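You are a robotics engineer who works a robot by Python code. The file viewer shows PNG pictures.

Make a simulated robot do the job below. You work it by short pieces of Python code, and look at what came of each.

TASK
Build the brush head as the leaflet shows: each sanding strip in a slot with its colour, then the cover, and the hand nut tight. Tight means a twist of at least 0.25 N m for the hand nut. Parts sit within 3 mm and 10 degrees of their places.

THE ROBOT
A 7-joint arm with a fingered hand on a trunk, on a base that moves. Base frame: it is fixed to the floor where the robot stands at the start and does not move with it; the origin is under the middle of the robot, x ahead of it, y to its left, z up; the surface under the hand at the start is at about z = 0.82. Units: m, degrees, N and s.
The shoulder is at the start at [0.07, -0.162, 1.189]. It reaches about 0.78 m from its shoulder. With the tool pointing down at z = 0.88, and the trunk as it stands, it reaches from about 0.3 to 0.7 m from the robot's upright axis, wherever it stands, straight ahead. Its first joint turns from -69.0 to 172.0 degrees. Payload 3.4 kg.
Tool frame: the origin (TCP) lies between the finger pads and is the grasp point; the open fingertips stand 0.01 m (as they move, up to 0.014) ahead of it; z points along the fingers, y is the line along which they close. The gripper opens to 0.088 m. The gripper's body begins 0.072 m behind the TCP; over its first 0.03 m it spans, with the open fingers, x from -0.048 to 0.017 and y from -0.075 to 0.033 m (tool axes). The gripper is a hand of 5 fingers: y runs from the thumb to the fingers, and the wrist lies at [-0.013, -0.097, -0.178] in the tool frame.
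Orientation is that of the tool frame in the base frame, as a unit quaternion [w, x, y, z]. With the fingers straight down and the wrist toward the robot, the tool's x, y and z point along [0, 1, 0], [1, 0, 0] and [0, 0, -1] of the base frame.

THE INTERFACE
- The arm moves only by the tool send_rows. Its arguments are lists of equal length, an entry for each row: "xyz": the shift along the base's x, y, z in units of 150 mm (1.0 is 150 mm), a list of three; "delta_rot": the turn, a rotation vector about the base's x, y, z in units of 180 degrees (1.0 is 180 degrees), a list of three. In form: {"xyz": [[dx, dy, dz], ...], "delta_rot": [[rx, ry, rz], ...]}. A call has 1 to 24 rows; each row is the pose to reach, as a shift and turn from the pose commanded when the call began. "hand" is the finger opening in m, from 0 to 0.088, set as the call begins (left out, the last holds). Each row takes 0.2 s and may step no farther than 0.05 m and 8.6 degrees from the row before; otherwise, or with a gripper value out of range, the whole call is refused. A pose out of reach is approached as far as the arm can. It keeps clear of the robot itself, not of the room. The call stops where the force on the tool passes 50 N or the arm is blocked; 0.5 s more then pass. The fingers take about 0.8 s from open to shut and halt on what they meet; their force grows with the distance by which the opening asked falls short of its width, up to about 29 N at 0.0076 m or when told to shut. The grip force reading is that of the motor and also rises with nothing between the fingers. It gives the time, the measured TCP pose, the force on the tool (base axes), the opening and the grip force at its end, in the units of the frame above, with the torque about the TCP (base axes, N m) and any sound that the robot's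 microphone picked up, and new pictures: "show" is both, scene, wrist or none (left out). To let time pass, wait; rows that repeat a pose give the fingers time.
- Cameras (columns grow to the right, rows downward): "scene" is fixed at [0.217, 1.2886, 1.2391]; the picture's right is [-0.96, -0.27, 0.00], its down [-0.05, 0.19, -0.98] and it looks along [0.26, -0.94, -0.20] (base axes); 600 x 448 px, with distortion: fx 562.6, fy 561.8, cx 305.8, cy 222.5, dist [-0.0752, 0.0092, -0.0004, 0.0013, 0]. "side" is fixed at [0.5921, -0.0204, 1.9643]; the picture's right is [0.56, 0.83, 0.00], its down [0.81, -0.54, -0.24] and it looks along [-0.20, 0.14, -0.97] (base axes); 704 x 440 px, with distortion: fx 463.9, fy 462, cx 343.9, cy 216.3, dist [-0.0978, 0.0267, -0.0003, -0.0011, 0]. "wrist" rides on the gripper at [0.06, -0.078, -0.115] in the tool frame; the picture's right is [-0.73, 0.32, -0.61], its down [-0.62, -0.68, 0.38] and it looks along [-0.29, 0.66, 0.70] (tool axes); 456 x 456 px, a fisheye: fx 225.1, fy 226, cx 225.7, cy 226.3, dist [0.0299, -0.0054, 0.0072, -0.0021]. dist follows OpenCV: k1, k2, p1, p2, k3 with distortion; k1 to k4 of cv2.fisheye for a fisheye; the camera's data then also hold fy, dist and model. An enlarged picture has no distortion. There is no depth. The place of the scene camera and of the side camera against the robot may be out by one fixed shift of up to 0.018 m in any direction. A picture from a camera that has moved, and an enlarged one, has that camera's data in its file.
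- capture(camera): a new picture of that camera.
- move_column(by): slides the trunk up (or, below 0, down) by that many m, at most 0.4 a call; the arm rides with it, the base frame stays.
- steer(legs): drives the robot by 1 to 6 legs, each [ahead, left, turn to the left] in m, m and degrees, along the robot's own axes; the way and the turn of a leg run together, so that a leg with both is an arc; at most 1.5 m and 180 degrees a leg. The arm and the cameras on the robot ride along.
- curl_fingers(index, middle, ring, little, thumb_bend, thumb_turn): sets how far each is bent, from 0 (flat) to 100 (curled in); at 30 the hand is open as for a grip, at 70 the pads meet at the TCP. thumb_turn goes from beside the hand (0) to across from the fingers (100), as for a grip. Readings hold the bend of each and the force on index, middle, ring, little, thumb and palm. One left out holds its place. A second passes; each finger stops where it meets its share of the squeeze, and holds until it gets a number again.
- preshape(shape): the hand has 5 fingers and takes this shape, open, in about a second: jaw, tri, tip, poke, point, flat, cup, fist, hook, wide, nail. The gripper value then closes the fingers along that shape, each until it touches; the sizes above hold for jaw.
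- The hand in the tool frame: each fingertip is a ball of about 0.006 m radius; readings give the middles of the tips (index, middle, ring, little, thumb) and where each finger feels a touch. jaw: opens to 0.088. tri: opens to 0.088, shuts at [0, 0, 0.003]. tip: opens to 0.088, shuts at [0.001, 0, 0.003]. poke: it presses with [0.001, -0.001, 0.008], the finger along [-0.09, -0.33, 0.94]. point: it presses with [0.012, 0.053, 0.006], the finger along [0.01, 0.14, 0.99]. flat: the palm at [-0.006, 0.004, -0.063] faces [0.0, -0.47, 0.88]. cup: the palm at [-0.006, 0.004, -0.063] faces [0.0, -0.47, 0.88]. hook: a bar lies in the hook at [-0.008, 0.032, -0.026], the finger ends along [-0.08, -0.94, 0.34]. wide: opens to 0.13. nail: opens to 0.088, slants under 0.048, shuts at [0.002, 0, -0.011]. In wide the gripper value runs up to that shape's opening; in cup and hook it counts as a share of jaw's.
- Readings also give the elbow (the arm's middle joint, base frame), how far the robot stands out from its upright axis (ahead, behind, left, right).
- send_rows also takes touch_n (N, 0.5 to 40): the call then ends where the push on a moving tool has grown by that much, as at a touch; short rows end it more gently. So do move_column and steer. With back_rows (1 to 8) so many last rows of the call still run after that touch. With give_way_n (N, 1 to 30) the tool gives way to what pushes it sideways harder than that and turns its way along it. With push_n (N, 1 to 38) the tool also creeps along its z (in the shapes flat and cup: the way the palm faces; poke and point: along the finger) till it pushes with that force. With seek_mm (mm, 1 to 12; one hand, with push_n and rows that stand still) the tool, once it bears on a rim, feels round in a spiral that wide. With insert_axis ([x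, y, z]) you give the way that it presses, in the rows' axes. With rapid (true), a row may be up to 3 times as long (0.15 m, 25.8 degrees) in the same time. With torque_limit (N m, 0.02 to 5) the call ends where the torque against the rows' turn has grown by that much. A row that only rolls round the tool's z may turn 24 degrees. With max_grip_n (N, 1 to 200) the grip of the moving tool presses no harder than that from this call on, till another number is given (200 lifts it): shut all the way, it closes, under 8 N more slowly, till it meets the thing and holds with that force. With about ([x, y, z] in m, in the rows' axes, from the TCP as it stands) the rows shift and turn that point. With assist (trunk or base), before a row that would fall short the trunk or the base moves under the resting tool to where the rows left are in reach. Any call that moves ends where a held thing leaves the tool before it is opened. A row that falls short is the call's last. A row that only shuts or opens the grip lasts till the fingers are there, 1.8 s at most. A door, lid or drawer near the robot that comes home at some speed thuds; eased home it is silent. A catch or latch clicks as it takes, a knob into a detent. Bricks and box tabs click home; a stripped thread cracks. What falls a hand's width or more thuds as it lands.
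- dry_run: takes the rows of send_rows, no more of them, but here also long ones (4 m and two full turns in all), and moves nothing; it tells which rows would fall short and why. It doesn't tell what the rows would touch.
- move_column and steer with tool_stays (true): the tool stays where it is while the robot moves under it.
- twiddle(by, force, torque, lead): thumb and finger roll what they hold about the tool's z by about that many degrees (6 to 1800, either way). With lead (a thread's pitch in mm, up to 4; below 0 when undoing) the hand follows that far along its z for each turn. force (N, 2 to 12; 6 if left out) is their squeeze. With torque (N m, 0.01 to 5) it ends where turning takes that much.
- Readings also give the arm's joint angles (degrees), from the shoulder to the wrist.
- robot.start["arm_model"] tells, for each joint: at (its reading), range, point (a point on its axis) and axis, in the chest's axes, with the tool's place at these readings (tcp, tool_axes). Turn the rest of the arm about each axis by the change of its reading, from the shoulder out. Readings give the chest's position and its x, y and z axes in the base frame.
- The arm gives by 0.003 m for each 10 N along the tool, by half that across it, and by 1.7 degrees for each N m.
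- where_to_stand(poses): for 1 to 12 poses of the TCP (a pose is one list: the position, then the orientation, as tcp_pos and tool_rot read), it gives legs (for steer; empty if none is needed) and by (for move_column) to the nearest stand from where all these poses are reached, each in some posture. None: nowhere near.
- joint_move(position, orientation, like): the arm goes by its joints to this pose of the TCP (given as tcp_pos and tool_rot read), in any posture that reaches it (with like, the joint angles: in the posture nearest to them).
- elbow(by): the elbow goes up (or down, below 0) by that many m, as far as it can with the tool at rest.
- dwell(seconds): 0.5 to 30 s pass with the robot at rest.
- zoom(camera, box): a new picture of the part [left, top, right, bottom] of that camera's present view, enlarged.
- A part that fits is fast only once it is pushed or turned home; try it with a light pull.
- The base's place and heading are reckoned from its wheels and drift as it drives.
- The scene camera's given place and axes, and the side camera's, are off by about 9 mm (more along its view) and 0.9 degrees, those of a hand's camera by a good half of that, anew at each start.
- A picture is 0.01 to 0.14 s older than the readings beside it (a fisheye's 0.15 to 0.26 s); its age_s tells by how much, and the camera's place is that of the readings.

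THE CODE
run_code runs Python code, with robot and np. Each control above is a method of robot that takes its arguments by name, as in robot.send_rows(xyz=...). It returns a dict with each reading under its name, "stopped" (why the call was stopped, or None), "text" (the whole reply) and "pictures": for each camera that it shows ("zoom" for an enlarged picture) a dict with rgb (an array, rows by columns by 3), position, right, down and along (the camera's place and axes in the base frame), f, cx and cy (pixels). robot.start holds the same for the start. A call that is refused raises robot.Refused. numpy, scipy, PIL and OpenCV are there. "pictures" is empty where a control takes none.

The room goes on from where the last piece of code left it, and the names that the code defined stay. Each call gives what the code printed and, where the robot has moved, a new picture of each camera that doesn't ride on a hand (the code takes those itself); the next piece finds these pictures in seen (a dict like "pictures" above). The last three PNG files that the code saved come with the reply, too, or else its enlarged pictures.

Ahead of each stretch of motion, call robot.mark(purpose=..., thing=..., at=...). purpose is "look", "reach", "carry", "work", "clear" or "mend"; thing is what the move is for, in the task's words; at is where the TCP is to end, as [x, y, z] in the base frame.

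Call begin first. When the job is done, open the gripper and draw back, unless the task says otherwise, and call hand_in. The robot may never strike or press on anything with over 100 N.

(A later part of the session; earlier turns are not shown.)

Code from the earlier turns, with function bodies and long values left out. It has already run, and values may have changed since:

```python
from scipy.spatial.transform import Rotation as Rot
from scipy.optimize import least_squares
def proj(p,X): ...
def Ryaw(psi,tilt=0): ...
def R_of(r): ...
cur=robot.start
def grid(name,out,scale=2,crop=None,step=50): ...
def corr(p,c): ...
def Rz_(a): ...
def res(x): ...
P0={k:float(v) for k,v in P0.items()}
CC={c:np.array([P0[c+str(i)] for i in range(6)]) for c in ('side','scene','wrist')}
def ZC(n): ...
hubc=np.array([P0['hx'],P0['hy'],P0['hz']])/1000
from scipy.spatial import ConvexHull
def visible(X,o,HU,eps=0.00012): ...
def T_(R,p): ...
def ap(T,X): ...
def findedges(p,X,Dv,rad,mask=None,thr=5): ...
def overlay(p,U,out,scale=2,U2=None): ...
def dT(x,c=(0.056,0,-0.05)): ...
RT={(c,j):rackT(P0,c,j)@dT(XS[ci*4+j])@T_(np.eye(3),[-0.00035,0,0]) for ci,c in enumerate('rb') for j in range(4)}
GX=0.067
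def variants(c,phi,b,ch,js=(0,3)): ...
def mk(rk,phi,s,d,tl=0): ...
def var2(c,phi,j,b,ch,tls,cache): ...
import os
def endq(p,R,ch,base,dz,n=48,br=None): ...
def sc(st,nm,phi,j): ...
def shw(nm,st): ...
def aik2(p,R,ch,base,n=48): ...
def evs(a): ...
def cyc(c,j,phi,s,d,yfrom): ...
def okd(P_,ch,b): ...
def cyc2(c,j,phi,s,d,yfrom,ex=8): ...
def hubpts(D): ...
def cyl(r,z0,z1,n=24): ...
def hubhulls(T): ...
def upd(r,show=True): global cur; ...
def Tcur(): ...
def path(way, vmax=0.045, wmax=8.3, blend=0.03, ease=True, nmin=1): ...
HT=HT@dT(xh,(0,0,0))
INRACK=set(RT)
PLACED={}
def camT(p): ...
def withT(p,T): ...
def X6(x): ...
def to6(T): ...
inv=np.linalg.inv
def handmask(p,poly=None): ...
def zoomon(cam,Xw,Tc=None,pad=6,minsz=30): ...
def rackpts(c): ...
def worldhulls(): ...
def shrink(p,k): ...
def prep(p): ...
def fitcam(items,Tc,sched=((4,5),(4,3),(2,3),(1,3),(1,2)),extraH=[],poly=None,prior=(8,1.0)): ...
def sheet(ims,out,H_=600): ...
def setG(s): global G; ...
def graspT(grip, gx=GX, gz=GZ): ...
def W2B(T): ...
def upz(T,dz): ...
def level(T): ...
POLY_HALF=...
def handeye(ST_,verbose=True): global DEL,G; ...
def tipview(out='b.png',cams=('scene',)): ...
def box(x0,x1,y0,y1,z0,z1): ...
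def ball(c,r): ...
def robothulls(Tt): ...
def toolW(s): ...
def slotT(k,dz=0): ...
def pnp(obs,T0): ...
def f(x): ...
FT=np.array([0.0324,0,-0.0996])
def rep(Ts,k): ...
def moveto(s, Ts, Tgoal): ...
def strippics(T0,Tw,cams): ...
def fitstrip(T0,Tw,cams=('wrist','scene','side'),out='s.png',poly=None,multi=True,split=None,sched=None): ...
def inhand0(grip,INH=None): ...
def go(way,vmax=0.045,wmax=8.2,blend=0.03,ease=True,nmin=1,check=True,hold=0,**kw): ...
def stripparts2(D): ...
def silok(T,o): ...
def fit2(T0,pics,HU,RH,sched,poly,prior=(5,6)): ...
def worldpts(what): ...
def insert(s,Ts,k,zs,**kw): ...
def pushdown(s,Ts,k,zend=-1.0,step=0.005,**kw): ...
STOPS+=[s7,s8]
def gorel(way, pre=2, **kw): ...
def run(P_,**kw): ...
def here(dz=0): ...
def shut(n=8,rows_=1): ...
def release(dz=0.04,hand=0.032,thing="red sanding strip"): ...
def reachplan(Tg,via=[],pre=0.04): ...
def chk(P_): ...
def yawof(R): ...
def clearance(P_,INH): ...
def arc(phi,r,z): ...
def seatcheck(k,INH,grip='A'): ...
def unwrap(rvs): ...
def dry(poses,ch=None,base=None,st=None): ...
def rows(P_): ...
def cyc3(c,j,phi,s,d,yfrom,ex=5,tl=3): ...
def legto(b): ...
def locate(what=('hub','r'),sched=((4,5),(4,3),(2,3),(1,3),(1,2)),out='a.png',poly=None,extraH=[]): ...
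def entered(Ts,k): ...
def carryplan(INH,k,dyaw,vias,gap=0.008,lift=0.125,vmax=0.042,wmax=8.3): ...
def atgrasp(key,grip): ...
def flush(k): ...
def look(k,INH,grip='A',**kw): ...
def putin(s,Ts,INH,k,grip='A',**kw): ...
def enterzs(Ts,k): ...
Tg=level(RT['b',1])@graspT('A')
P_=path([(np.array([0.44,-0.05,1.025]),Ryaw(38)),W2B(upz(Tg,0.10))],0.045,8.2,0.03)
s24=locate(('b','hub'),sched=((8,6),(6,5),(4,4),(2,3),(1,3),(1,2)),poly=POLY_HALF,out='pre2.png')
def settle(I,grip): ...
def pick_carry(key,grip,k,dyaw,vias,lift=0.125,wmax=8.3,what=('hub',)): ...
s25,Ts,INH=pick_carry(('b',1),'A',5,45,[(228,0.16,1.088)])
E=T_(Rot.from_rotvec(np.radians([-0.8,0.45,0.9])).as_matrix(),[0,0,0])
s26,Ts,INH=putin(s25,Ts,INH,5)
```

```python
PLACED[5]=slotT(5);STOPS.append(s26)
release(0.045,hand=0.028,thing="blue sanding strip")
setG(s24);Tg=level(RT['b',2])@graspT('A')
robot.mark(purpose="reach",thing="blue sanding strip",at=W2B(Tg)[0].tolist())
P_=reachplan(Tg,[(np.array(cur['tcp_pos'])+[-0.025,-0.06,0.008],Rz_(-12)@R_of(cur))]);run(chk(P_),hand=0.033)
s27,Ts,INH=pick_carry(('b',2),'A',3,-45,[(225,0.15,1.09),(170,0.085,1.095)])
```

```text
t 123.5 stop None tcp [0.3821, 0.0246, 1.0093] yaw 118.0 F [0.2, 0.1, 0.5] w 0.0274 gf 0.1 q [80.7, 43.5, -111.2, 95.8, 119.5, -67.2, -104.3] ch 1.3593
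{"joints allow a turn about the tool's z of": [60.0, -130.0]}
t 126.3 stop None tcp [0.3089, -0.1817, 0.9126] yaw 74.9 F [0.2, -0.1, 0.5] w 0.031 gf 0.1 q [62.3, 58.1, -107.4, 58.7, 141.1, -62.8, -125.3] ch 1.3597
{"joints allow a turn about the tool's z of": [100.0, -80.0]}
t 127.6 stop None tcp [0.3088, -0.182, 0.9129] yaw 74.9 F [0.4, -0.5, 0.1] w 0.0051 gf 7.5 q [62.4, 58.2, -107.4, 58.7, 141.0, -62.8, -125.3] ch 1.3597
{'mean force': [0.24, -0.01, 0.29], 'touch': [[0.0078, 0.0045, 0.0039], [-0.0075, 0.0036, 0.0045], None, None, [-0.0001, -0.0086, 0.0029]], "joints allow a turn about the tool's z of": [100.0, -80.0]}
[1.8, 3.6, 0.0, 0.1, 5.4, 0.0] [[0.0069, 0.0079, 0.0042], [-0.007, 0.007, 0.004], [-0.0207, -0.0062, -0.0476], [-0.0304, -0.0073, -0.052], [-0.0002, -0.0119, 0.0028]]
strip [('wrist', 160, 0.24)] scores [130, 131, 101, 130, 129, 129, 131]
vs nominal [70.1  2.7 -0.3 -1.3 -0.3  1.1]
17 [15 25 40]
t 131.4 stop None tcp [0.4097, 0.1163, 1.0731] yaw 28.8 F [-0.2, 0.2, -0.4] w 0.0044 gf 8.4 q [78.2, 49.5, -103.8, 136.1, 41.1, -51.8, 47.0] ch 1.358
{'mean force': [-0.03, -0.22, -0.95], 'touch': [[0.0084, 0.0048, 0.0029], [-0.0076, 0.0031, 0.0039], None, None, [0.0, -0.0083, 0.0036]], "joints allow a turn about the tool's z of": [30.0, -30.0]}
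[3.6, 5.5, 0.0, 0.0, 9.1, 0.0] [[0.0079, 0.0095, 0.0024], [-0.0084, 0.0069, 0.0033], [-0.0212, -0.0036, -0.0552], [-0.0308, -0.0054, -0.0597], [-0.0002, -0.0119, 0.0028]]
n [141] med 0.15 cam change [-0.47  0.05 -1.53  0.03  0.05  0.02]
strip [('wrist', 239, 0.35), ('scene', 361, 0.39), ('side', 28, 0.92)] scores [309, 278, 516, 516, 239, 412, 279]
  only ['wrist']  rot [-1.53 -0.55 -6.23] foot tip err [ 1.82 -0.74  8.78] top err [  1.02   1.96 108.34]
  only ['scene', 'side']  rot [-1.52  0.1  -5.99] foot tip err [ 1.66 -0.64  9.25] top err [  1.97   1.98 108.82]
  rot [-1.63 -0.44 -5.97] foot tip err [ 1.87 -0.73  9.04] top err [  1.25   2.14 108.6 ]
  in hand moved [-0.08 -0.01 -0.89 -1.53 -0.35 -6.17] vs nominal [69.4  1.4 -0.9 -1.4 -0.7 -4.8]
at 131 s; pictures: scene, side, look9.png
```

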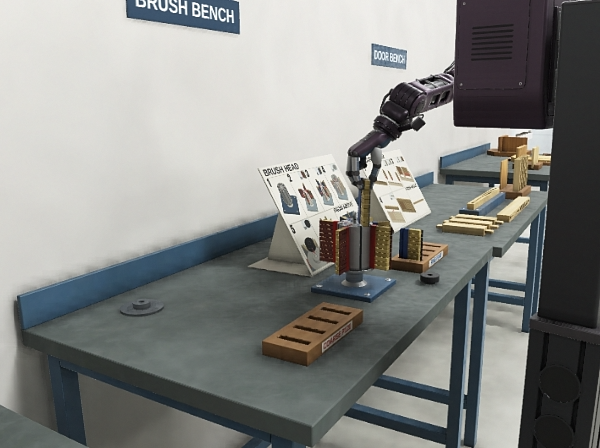

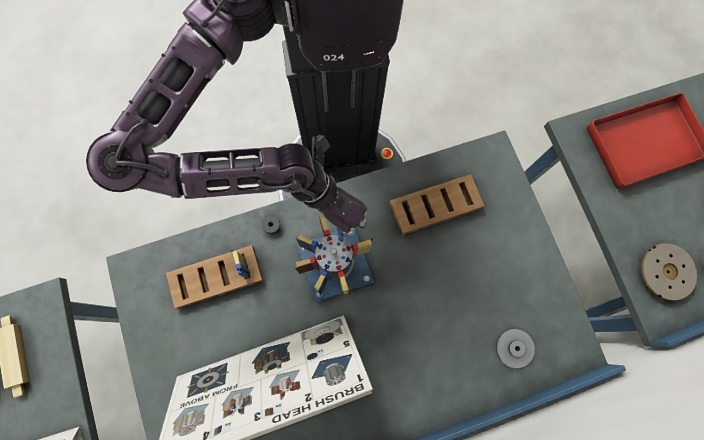

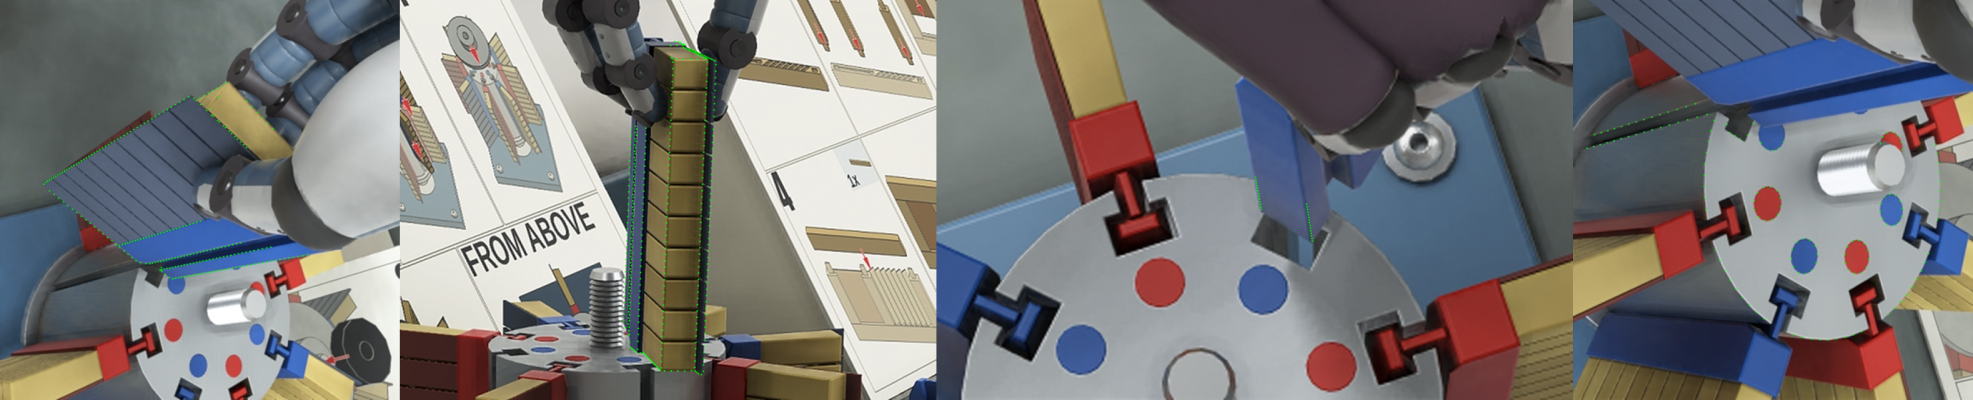

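```python
STOPS.append(s27)
s28,Ts,INH=putin(s27,Ts,INH,3)
```

```text
t 133.3 stop stopped in row 7: the force on the tool changed by as much as was asked; the commanded pose now lies on the row's line, as far along as the tool got tcp [0.4107, 0.1145, 1.0633] yaw 34.8 F [0.0, 0.8, -0.8] w 0.0043 gf 8.0 q [79.7, 48.6, -106.1, 133.0, 46.1, -48.0, 38.3] ch 1.358
{'touch': [[0.0082, 0.0041, 0.0025], [-0.0076, 0.0032, 0.0025], None, None, [-0.0012, -0.0081, 0.0036]], "joints allow a turn about the tool's z of": [40.0, -210.0], 'stopped in row 7': "the force on the tool changed by as much as was asked; the commanded pose now lies on the row's line, as far along as the tool got"}
n [148] med 0.13 cam change [ 0.12 -0.08  0.92 -0.03  0.02 -0.03]
strip [('wrist', 236, 0.4), ('scene', 354, 0.41), ('side', 42, 1.13)] scores [491, 297, 491, 490, 403, 487, 493]
  only ['wrist']  rot [-1.16  0.59  1.85] foot tip err [-2.68 -3.5  -0.69] top err [-1.68 -1.46 98.89]
  only ['scene', 'side']  rot [-1.03  0.66  2.04] foot tip err [-2.06 -3.34  0.23] top err [-0.95 -1.53 99.8 ]
  rot [-1.21  0.49  2.02] foot tip err [-2.35 -3.28 -0.07] top err [-1.53 -1.17 99.5 ]
  in hand moved [-1.   -2.74  0.59 -1.31  0.31  2.01] vs nominal [68.9  2.2 -0.6 -2.7 -0.3 -2.8]
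entered False
at 133 s; pictures: scene, side, look10.png
```

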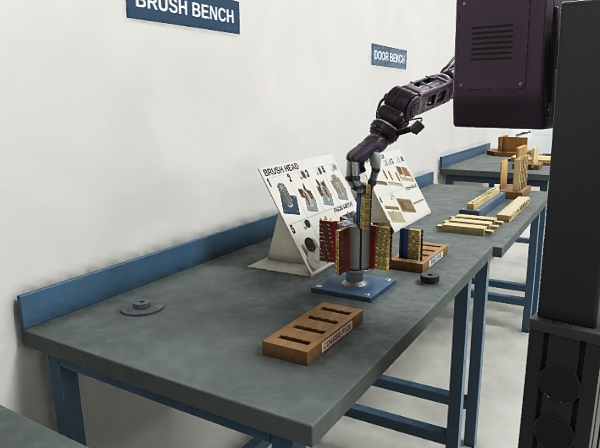

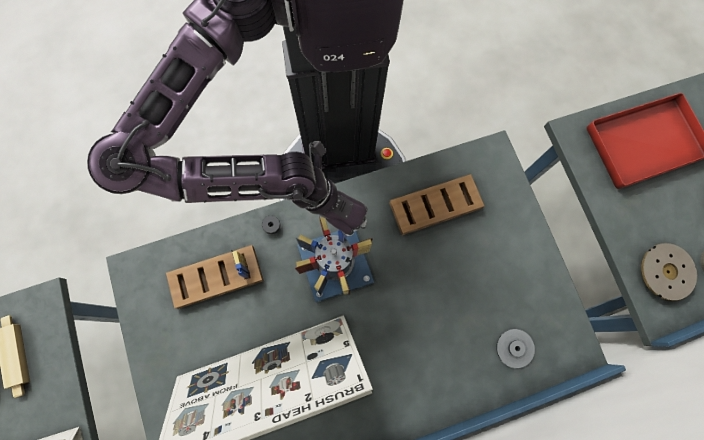

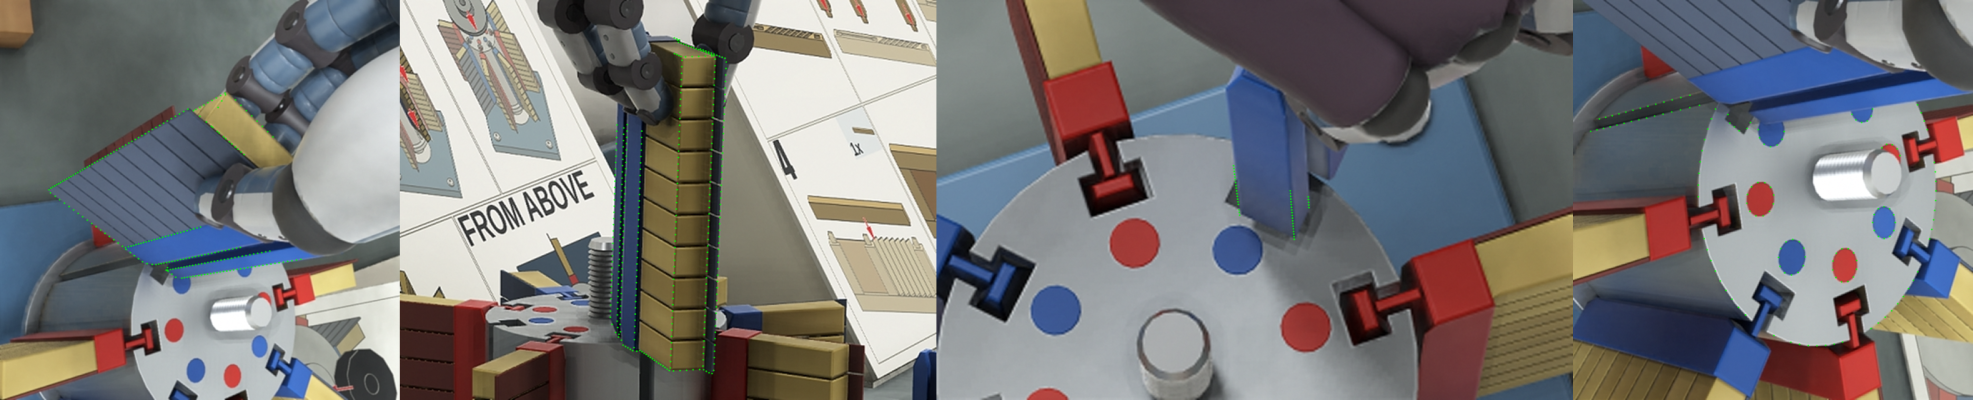

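```python
robot.mark(purpose="mend",thing="blue sanding strip",at=moveto(s28,Ts,slotT(3,0.1025))[0].tolist())
pe=moveto(s28,Ts,slotT(3,0.1025));run(chk([here(0.003),pe,pe,pe]));print(cur['finger forces'])
s29,Ts,INH=look(3,INH)
```

```text
t 134.4 stop None tcp [0.4098, 0.116, 1.0653] yaw 32.9 F [-0.4, -0.3, -0.2] w 0.0043 gf 7.8 q [80.0, 47.9, -105.3, 133.4, 46.9, -50.4, 40.7] ch 1.358
{'mean force': [-0.12, -0.19, -0.73], 'touch': [[0.008, 0.0036, 0.003], [-0.008, 0.003, 0.0026], None, None, [-0.0014, -0.0084, 0.0032]], "joints allow a turn about the tool's z of": [40.0, -210.0]}
[3.2, 5.8, 0.0, 0.1, 9.0, 0.0]
n [150] med 0.13 cam change [-0.21 -0.22  1.84  0.02 -0.02 -0.11]
strip [('wrist', 236, 0.41), ('scene', 352, 0.36), ('side', 30, 0.92)] scores [510, 509, 505, 509, 508, 510, 507]
  only ['wrist']  rot [-0.11 -0.17 -0.31] foot tip err [-0.28 -1.27  1.78] top err [ -0.58  -1.08 101.38]
  only ['scene', 'side']  rot [-0.17 -0.    0.04] foot tip err [-0.29 -1.08  2.8 ] top err [ -0.3   -0.79 102.4 ]
  rot [-0.22 -0.14 -0.03] foot tip err [-0.05 -1.13  2.69] top err [ -0.29  -0.74 102.29]
  in hand moved [ 0.48  0.11  0.39 -0.19 -0.2   0.  ] vs nominal [69.1  2.6 -0.1 -2.9 -0.5 -2.8]
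at 134 s; pictures: scene, side, look11.png
```

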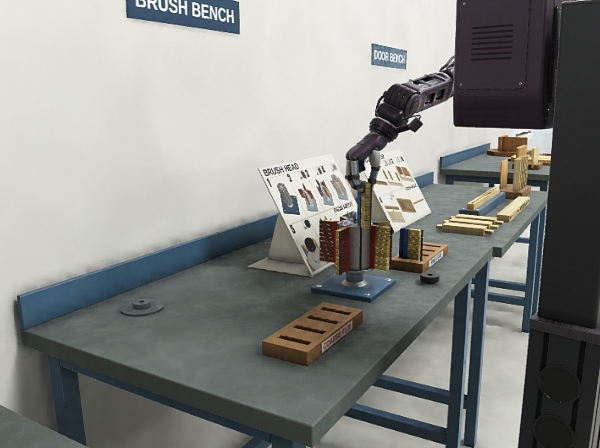

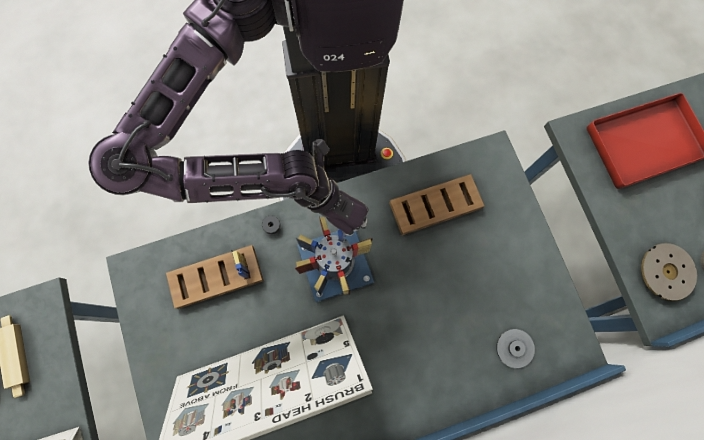

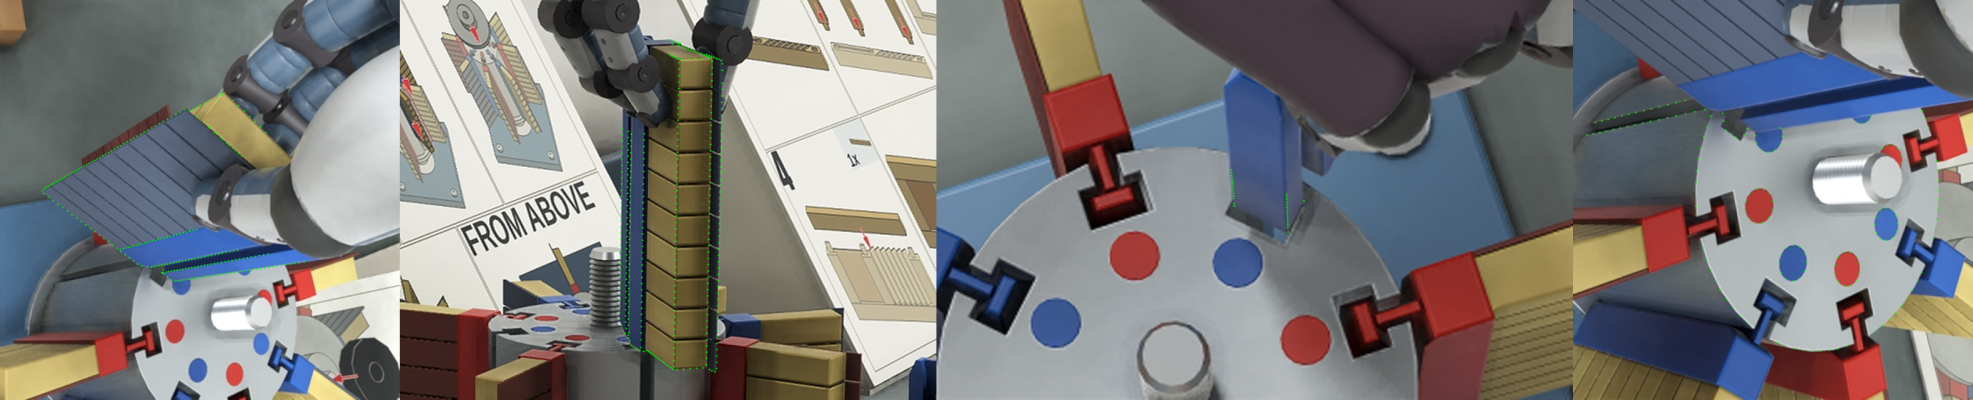

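```python
robot.mark(purpose="carry",thing="blue sanding strip",at=moveto(s29,Ts,slotT(3))[0].tolist())
insert(s29,Ts,3,[102,100,97,93,87],touch_n=2.0)
s30,Ts,INH=look(3,INH);ok=entered(Ts,3);print(ok)
if ok: pushdown(s30,Ts,3,touch_n=3);flush(3)
```

```text
t 135.8 stop None tcp [0.4083, 0.1152, 1.0498] yaw 32.9 F [0.4, -0.8, -0.2] w 0.0043 gf 8.2 q [77.1, 47.5, -105.9, 131.9, 43.6, -49.5, 40.9] ch 1.358
{'touch': [[0.0076, 0.0036, 0.0031], [-0.0074, 0.0031, 0.0027], None, None, [-0.0005, -0.0079, 0.0032]], "joints allow a turn about the tool's z of": [30.0, -210.0]}
n [141] med 0.14 cam change [ 0.47 -1.57 -2.84 -0.03  0.02  0.01]
strip [('wrist', 199, 0.37), ('scene', 341, 0.36), ('side', 24, 0.86)] scores [446, 447, 404, 432, 445, 447, 435]
  only ['wrist']  rot [-0.11 -0.08 -0.3 ] foot tip err [  0.35  -0.39 -12.72] top err [ 0.21 -0.19 86.88]
  only ['scene', 'side']  rot [-0.    0.35  0.09] foot tip err [  0.51  -0.12 -14.15] top err [ 1.12 -0.12 85.45]
  rot [-0.11 -0.14  0.06] foot tip err [  0.73  -0.15 -14.29] top err [ 0.48  0.05 85.31]
  in hand moved [-0.03  0.11 -2.42  0.11  0.03  0.04] vs nominal [69.1  2.5 -2.5 -2.8 -0.4 -2.8]
True
t 139.9 stop None tcp [0.4092, 0.1159, 0.963] yaw 32.9 F [0.5, -0.4, -0.6] w 0.0037 gf 7.7 q [65.6, 44.3, -109.0, 120.9, 30.7, -41.9, 41.9] ch 1.3571
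{'touch': [[0.007, 0.004, 0.0039], [-0.0069, 0.0043, 0.0041], None, None, [-0.0003, -0.0084, 0.0024]], "joints allow a turn about the tool's z of": [40.0, -30.0]}
at 140 s; pictures: scene, side, look12.png, flush13.png
```

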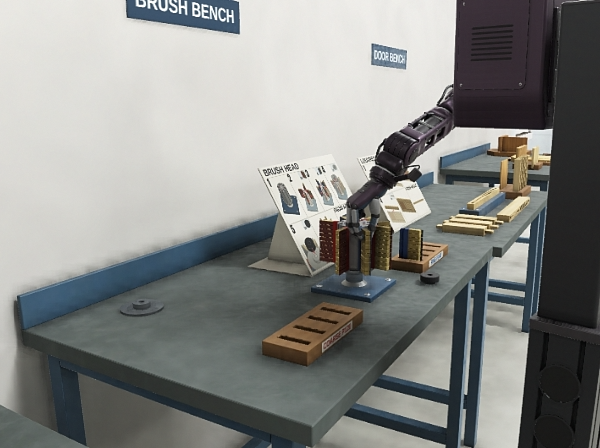

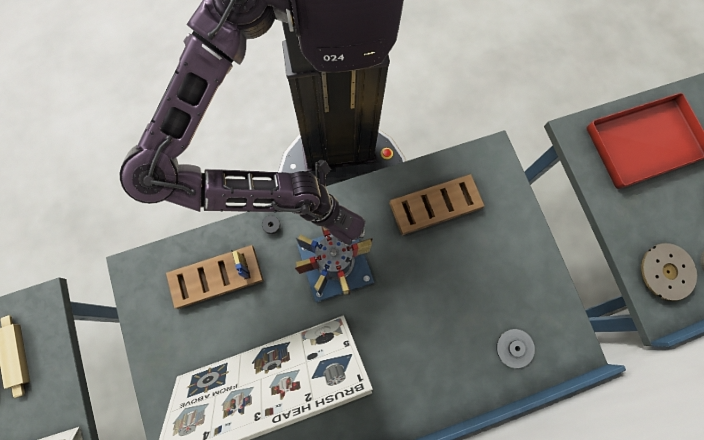

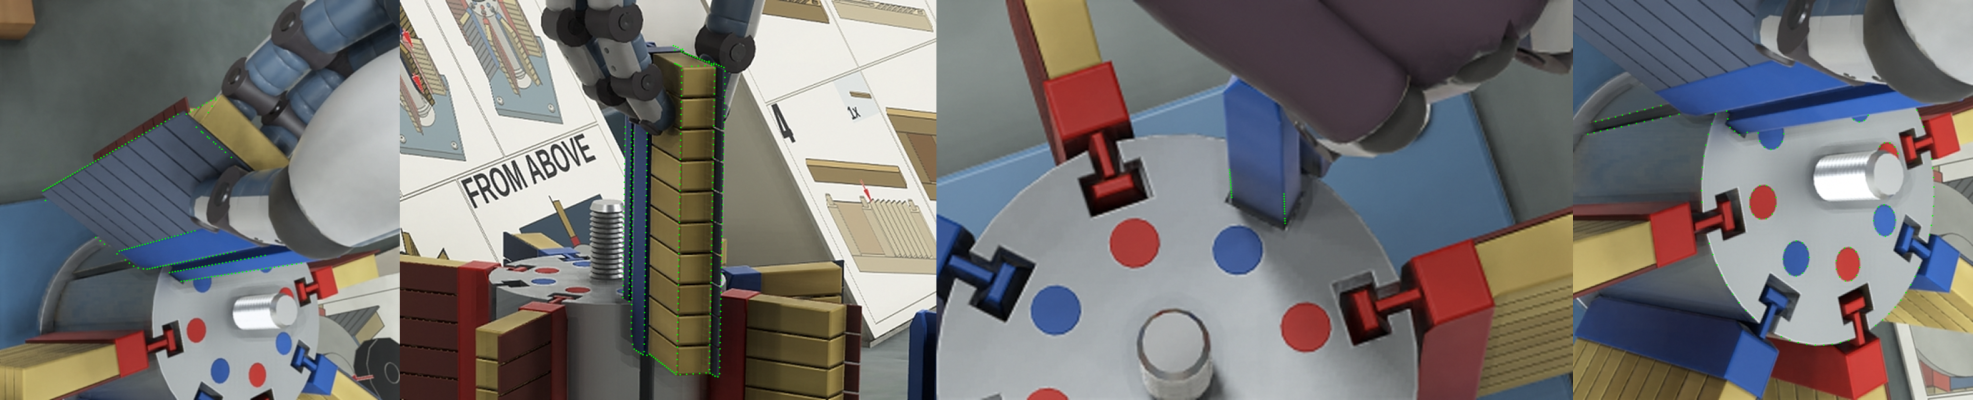

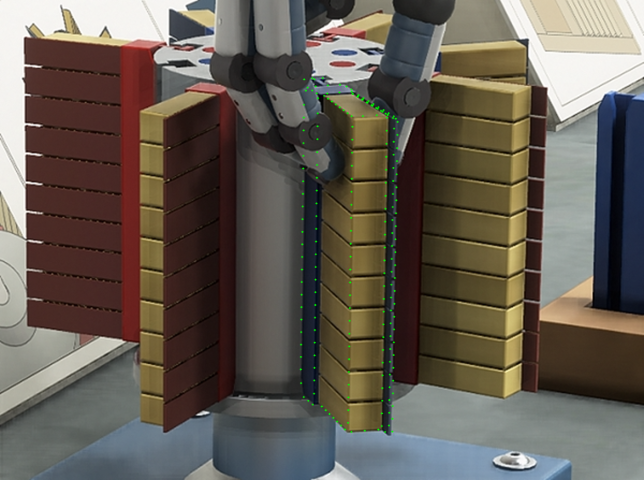

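```python
PLACED[3]=slotT(3)
release(0.045,hand=0.028,thing="blue sanding strip")
setG(s24);Tg=level(RT['b',3])@T_(np.eye(3),[0.002,0.002,0])@graspT('A')
robot.mark(purpose="reach",thing="blue sanding strip",at=W2B(Tg)[0].tolist())
P_=reachplan(Tg,[(np.array([0.355,0.03,1.022]),Ryaw(52))]);run(chk(P_),hand=0.033)
s31,Ts,INH=pick_carry(('b',3),'A',1,-135,[(240,0.14,1.10),(150,0.03,1.122)],lift=0.09,wmax=10.5)
```

```text
t 142.2 stop None tcp [0.41, 0.1143, 1.009] yaw 32.9 F [0.2, 0.0, 0.0] w 0.0276 gf 0.0 q [71.4, 46.3, -107.5, 127.2, 37.2, -46.0, 41.1] ch 1.3571
{"joints allow a turn about the tool's z of": [40.0, -30.0]}
t 145.3 stop None tcp [0.3166, -0.1304, 0.9121] yaw 74.5 F [0.2, 0.7, -0.9] w 0.0315 gf 0.0 q [64.3, 60.7, -110.0, 74.1, 136.9, -52.1, -116.4] ch 1.358
{"joints allow a turn about the tool's z of": [90.0, -110.0]}
t 147.3 stop None tcp [0.3168, -0.1301, 0.9117] yaw 74.5 F [0.0, 0.0, -0.2] w 0.0056 gf 8.2 q [64.2, 60.6, -109.9, 74.0, 136.9, -52.1, -116.4] ch 1.358
{'mean force': [0.07, -0.04, 0.26], 'touch': [[0.0068, 0.0032, 0.0037], [-0.0084, 0.0031, 0.0043], None, None, [0.0001, -0.0091, 0.0027]], "joints allow a turn about the tool's z of": [90.0, -110.0]}
[4.4, 3.9, 0.1, 0.1, 8.2, 0.0] [[0.007, 0.0068, 0.0035], [-0.0075, 0.0073, 0.0042], [-0.021, -0.0063, -0.0511], [-0.0295, -0.0067, -0.0564], [-0.0003, -0.0126, 0.0033]]
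strip [('wrist', 189, 0.26)] scores [96, 144, 98, 94, 144, 100, 143]
vs nominal [63.5  1.5  0.3 -2.6 -0.1 -0.6]
21 [  15   10 1000]
Traceback (most recent call last):
  File "code78", line 7, in <module>
    s31,Ts,INH=pick_carry(('b',3),'A',1,-135,[(240,0.14,1.10),(150,0.03,1.122)],lift=0.09,wmax=10.5)
               ~~~~~~~~~~^^^^^^^^^^^^^^^^^^^^^^^^^^^^^^^^^^^^^^^^^^^^^^^^^^^^^^^^^^^^^^^^^^^^^^^^^^^
  File "code72", line 9, in pick_carry
    assert len(P_)<=24 and cl[:,:-5].min()>=14
           ^^^^^^^^^^^^^^^^^^^^^^^^^^^^^^^^^^^
AssertionError
at 147 s; pictures: scene, side, 984_zoom.png
```

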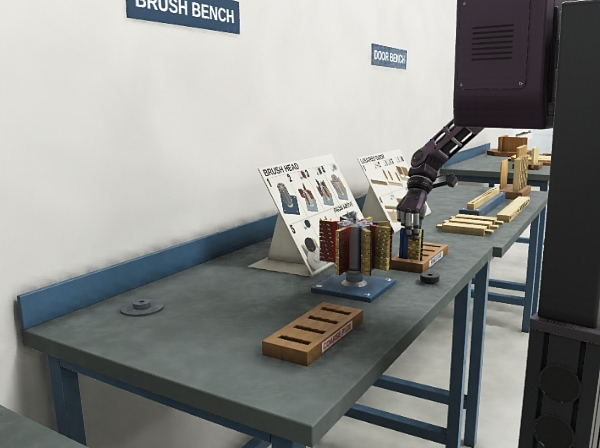

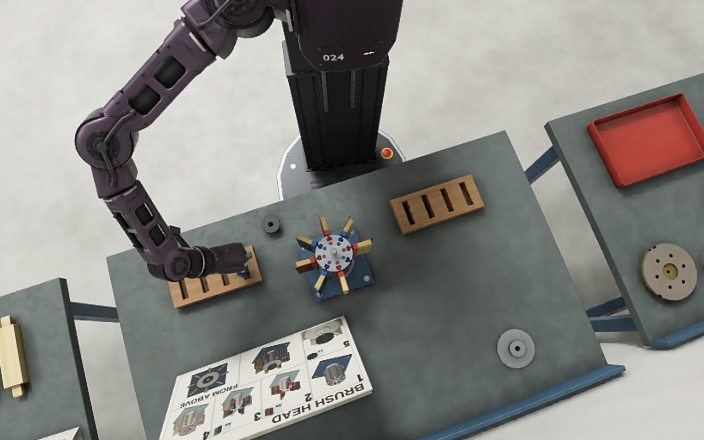

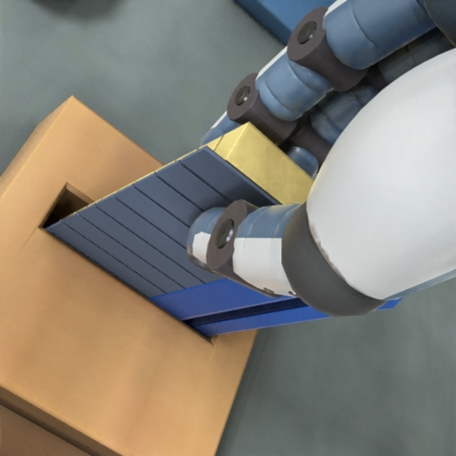

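```python
s,Ts,I=atgrasp(('b',3),'A');os.remove('grasp.png');I=settle(I,'A');handeye(STOPS,False)
P_=carryplan(I,1,-135,[arc(238,0.14,1.10),arc(200,0.03,1.125),arc(35,0.05,1.118)],lift=0.09,wmax=10.5,gap=0.009);cl=clearance(P_,I);print(len(P_));print(cl[:2]);chk(P_)
assert len(P_)<=24 and cl[:,:-5].min()>=17
robot.mark(purpose="carry",thing="blue sanding strip",at=W2B(slotT(1)@inv(I))[0].tolist())
run(P_,rapid=True);print(cur['finger forces'],cur['fingertips'])
s31,Ts,INH=look(1,I,'A',what=('hub',))
```

```text
strip [('wrist', 189, 0.27)] scores [99, 137, 98, 97, 144, 99, 144]
vs nominal [63.6  1.6  0.7 -2.6 -0.1 -0.6]
21
[[120 120 119 109  93  71  56  46  45  51  56  60  59  56  48  26  15   9   8   8   8]
 [204 204 203 193 177 155 134 111  84  59  42  36  33  30  23  25  25  25  25  25  25]]
t 151.6 stop None tcp [0.5027, 0.0902, 1.0717] yaw -60.3 F [-0.1, -0.3, -1.1] w 0.005 gf 7.8 q [105.8, 6.7, -130.8, 111.8, 65.8, -77.1, 146.5] ch 1.3577
{'mean force': [0.01, 0.05, -0.44], 'touch': [[0.007, 0.0037, 0.0038], [-0.0085, 0.0026, 0.0046], None, None, [-0.0002, -0.0092, 0.0032]], "joints allow a turn about the tool's z of": [70.0, -90.0]}
[4.1, 3.8, 0.0, 0.1, 7.8, 0.0] [[0.0082, 0.0073, 0.0041], [-0.0075, 0.0073, 0.0042], [-0.0206, -0.0055, -0.0546], [-0.0308, -0.0048, -0.0583], [-0.0003, -0.0126, 0.0033]]
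n [138] med 0.15 cam change [-1.16  0.61 -0.32 -0.03  0.13 -0.04]
strip [('wrist', 282, 0.54), ('scene', 297, 0.37)] scores [418, 416, 412, 415, 415, 414, 419]
  only ['wrist']  rot [ 0.14 -0.77 -0.1 ] foot tip err [ 2.9  0.9 11.7] top err [  1.56   0.66 111.29]
  only ['scene']  rot [ 0.1  -0.78 -0.49] foot tip err [ 0.83 -3.24 10.23] top err [ -0.53  -3.4  109.82]
  rot [ 0.05 -0.73 -0.38] foot tip err [ 2.01  0.2  10.76] top err [  0.73   0.12 110.35]
  in hand moved [ 1.53  0.98  0.69 -0.28 -0.55 -0.55] vs nominal [64.1  2.3  1.7 -0.6 -0.7 -0.1]
at 152 s; pictures: scene, side, look14.png
```

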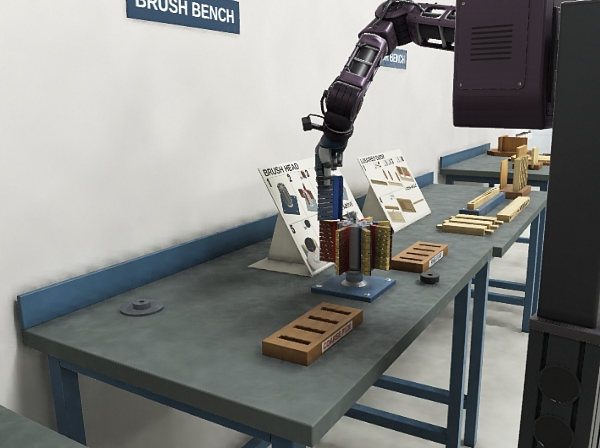

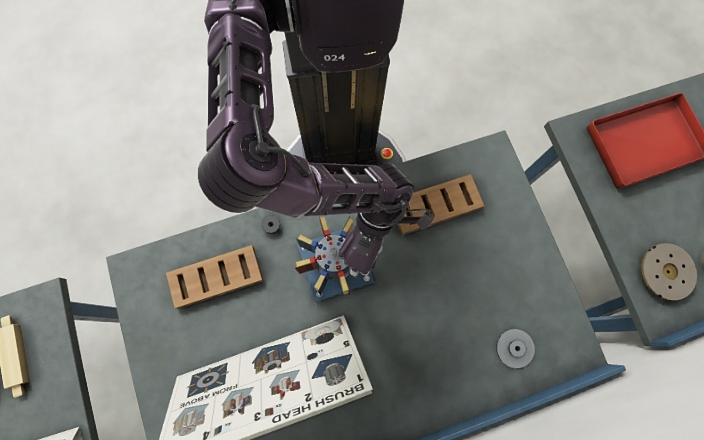

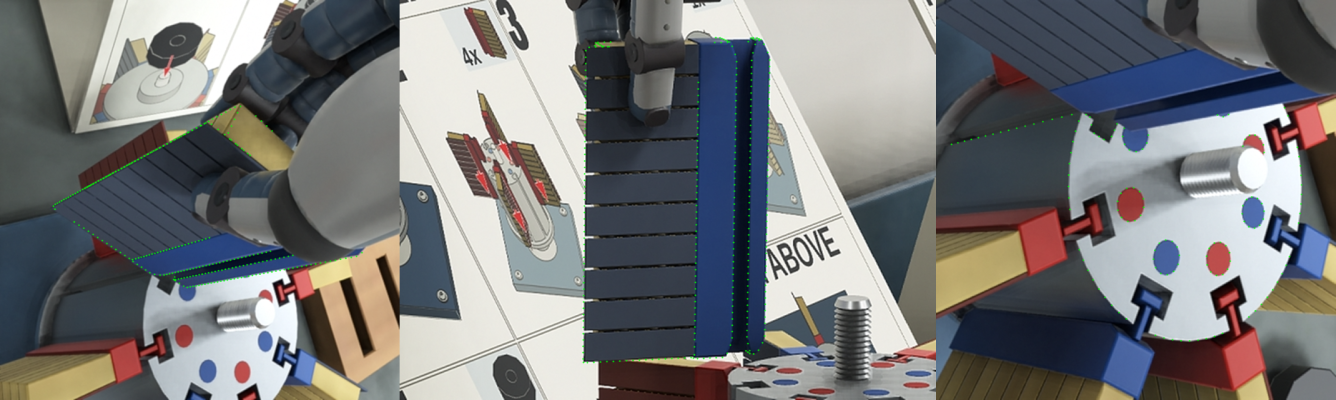

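```python
STOPS.append(s31)
s32,Ts,INH=putin(s31,Ts,INH,1)
```

```text
t 153.4 stop None tcp [0.502, 0.0903, 1.0486] yaw -59.8 F [0.5, 0.1, -1.1] w 0.005 gf 8.2 q [102.3, 5.7, -132.4, 109.7, 63.0, -76.8, 147.1] ch 1.3577
{'touch': [[0.0085, 0.0025, 0.0043], [-0.0076, 0.0033, 0.0036], None, None, [0.0001, -0.0089, 0.0031]], "joints allow a turn about the tool's z of": [70.0, -90.0]}
n [128] med 0.15 cam change [ 2.22 -1.08 -2.02 -0.02 -0.01 -0.1 ]
strip [('wrist', 225, 0.4), ('scene', 279, 0.37)] scores [402, 404, 396, 397, 402, 402, 402]
  only ['wrist']  rot [ 0.06 -0.08  0.54] foot tip err [ 0.55 -0.19 -9.53] top err [ 0.41 -0.3  90.07]
  only ['scene']  rot [ 0.1  -0.09 -0.13] foot tip err [ -0.83  -3.24 -13.27] top err [-0.99 -3.42 86.33]
  rot [-0.28  0.13 -0.01] foot tip err [ -0.2  -0.9 -12.5] top err [ 0.03 -0.41 87.09]
  in hand moved [ 0.    0.27 -1.99 -0.01  0.26 -0.17] vs nominal [64.6  2.5 -0.4 -0.6 -0.4 -0.2]
entered True
t 157.4 stop None tcp [0.5027, 0.09, 0.9608] yaw -60.0 F [0.4, 0.5, -0.4] w 0.0042 gf 8.2 q [88.7, 3.4, -136.0, 99.3, 53.5, -75.1, 149.0] ch 1.3555
{'touch': [[0.0071, 0.0043, 0.0041], [-0.0081, 0.0034, 0.0034], None, None, [-0.0001, -0.0082, 0.0028]], "joints allow a turn about the tool's z of": [70.0, -210.0]}
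at 157 s; pictures: scene, side, look15.png, flush16.png
```

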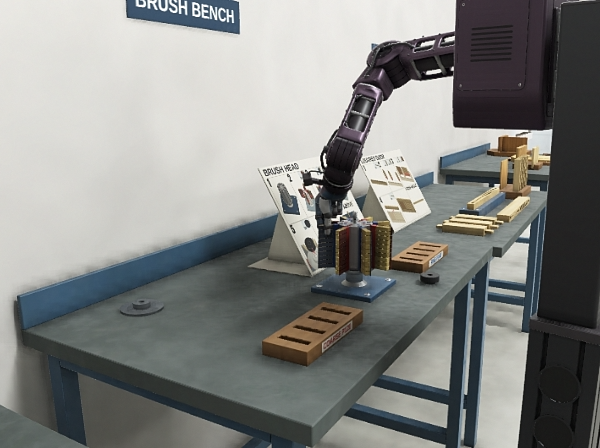

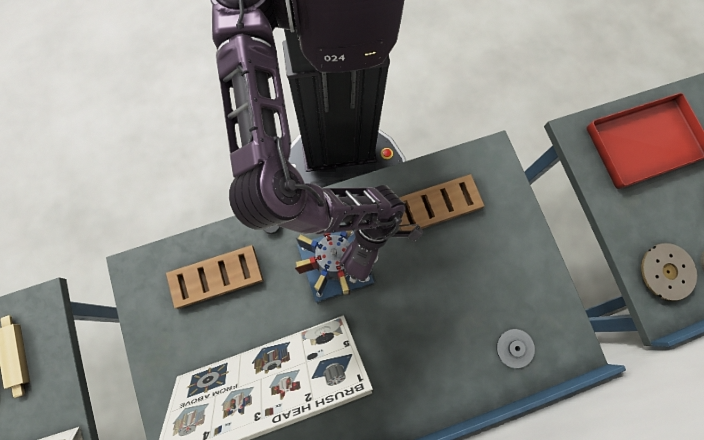

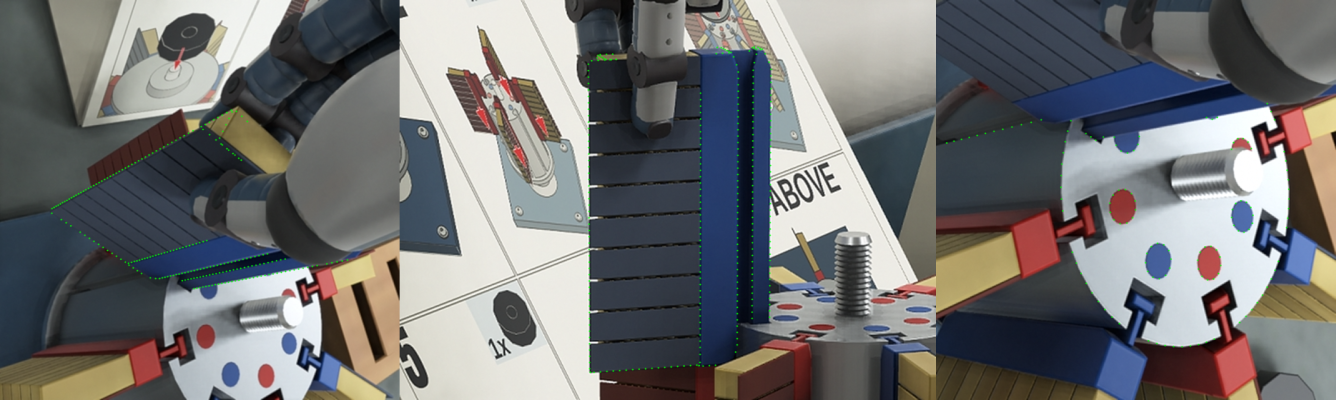

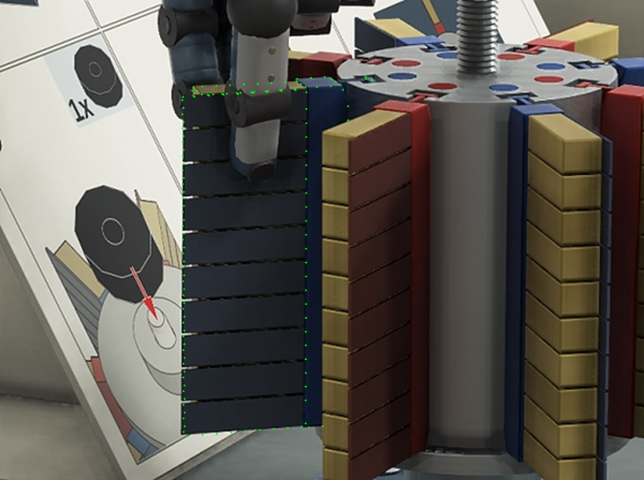

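```python
PLACED[1]=slotT(1);handeye(STOPS,False)
release(0.06,hand=0.028,thing="blue sanding strip")
# bodies of revolution: rings (radius, z) in mm, origin at the underside's middle
def revparts(cyls,n=72,poly=None):
    P_=[]
    for r,z0,z1 in cyls:
        a=np.arange(n)*2*np.pi/n;pts=np.c_[r*np.cos(a),r*np.sin(a)];P_.append(np.array([(x,y,z) for z in(z0,z1) for x,y in pts])/1000)
    return P_
def ringpts(rings,n=72):
    a=(np.arange(n)+.5)*2*np.pi/n
    X=np.vstack([np.c_[r*np.cos(a),r*np.sin(a),np.full(n,z)] for r,z in rings])/1000;Dv=np.tile(np.c_[-np.sin(a),np.cos(a),0*a],(len(rings),1));return X,Dv
def sidepts(cyls,ol,m=5):
    X=[]
    for r,z0,z1 in cyls:
        d=np.hypot(ol[0],ol[1])*1000
        if d<=r*1.05:continue
        a0=np.arctan2(ol[1],ol[0]);b=np.arccos(r/d)
        X+=[[r*np.cos(a0+s*b),r*np.sin(a0+s*b),z0+(z1-z0)*(k+1)/(m+1)] for s in(-1,1) for k in range(m)]
    X=np.array(X).reshape(-1,3)/1000;return X,np.tile([0,0,1.],(len(X),1))
CD=dict(R=44.,t=4.,rb=18.,h=14.,rh=6.)
def covmodel(D): return [(D['R'],0),(D['R'],D['t']),(D['rb'],D['h']),(D['rh'],D['h'])],[(D['R'],0,D['t']),(D['rb'],D['t'],D['h'])]
def fitrev(model,D,dk,T0,pics,sched,free=(0,1,2),extraH=lambda cam:[],poly=None,prior=(5,3),c0=(0,0,0.01)):
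    D=dict(D);x=np.zeros(6);fr=list(free)
    for k,rad in sched:
        T=T0@dT(x,c0);rings,cyls=model(D);HS=[ConvexHull(ap(T,V)).equations for V in revparts(cyls)];M=[]
        for cam,p in pics:
            q=prep(shrink(p,k));ol=ap(inv(T),q['position']);X,Dv=[np.vstack(z) for z in zip(ringpts(rings),sidepts(cyls,ol))]
            u,nn,ok=findedges(q,ap(T,X),Dv@T[:3,:3].T,rad,handmask(q,poly) if cam=='wrist' else None,thr=2.5);ok&=visible(ap(T,X),q['position'],HS+extraH(cam),eps=0.00005)
            if ok.any():M.append((cam,q,ol,ok,u[ok],nn[ok]))
        def pts(DD,ol):rings,cyls=model(DD);return np.vstack([ringpts(rings)[0],sidepts(cyls,ol)[0]])
        def f(z):
            xx=np.zeros(6);xx[fr]=z[:len(fr)];DD=dict(D);DD.update(zip(dk,z[len(fr):]));T=T0@dT(xx,c0)
            return np.concatenate([((proj(q,ap(T,pts(DD,ol)[ok]))-u)*nn).sum(1) for cam,q,ol,ok,u,nn in M]+[xx/np.repeat(prior,3)])
        so=least_squares(f,np.r_[x[fr],[D[k] for k in dk]],loss='cauchy',f_scale=0.6 if rad<=3 else 1.5,max_nfev=30);x[fr]=so.x[:len(fr)];D.update(zip(dk,map(float,so.x[len(fr):])))
    T=T0@dT(x,c0);ims=[overlay(q,proj(q,ap(T,pts(D,ol)[ok])),None) for cam,q,ol,ok,u,nn in M]
    print('fit',[(m[0],int(m[3].sum())) for m in M],'med',np.median(abs(so.fun)).round(2),x.round(2),{k:round(D[k],2) for k in dk})
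    return T,D,ims,np.exp(-0.5*(so.fun[:-6]/0.7)**2).sum()
CT=T_(np.eye(3),np.array([P0['covx'],P0['covy'],P0['covz']-14])/1000)
CT,CD,ims,_=fitrev(covmodel,CD,list(CD),CT,[('side',ZC('s_cov')),('scene',ZC('c_cov'))],((4,5),(2,4),(1,4),(1,2.5)));print(CT[:3,3]);sheet(ims,'cov.png',450)
ND=dict(R=21.8,z0=5.,h=19.,rh=5.5,rn=13.)
def nutmodel(D): return [(D['R'],D['z0']),(D['R'],D['h']),(D['rh'],D['h']),(D['rn'],0)],[(D['R'],D['z0'],D['h']),(D['rn'],0,D['z0'])]
NT=T_(np.eye(3),np.array([P0['nutx'],P0['nuty'],P0['nutz']-19])/1000)
NT,ND,ims,_=fitrev(nutmodel,ND,list(ND),NT,[('side',ZC('s_nut')),('scene',ZC('c_nut'))],((6,5),(4,4),(2,4),(2,3)));print(NT[:3,3]);sheet(ims,'nut.png',450)
p=corr(zoomon('scene',ap(HT,cyl(30,-5,30))),CC['scene']);grid(p,'stud.png',scale=2);pst=p
print(proj(p,ap(HT,[[0,0,0],[0,0,0.0257]]))*2,p['f']/((hubc-p['position'])@p['along'])/1000*2)
```

```text
t 159.7 stop None tcp [0.5037, 0.0886, 1.022] yaw -60.0 F [0.5, -1.3, -0.7] w 0.0268 gf 0.0 q [96.5, 6.7, -131.2, 106.8, 58.6, -78.7, 146.2] ch 1.3555
{"joints allow a turn about the tool's z of": [70.0, -100.0]}
fit [('side', 308), ('scene', 284)] med 0.13 [-0.    0.06  2.96  0.    0.    0.  ] {'R': 45.86, 't': 0.0, 'rb': 18.89, 'h': 11.0, 'rh': 6.34}
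[0.8552 0.3059 0.8218]
fit [('side', 187), ('scene', 219)] med 0.42 [-0.02 -0.15  0.12  0.    0.    0.  ] {'R': 22.28, 'z0': 5.2, 'h': 18.78, 'rh': 6.4, 'rn': 17.5}
[ 0.276  -0.0228  0.8177]
[[609.6151 594.369 ]
 [612.8516 295.0368]] 11.871865032508051
at 160 s; pictures: scene, side, cov.png, nut.png, stud.png
```

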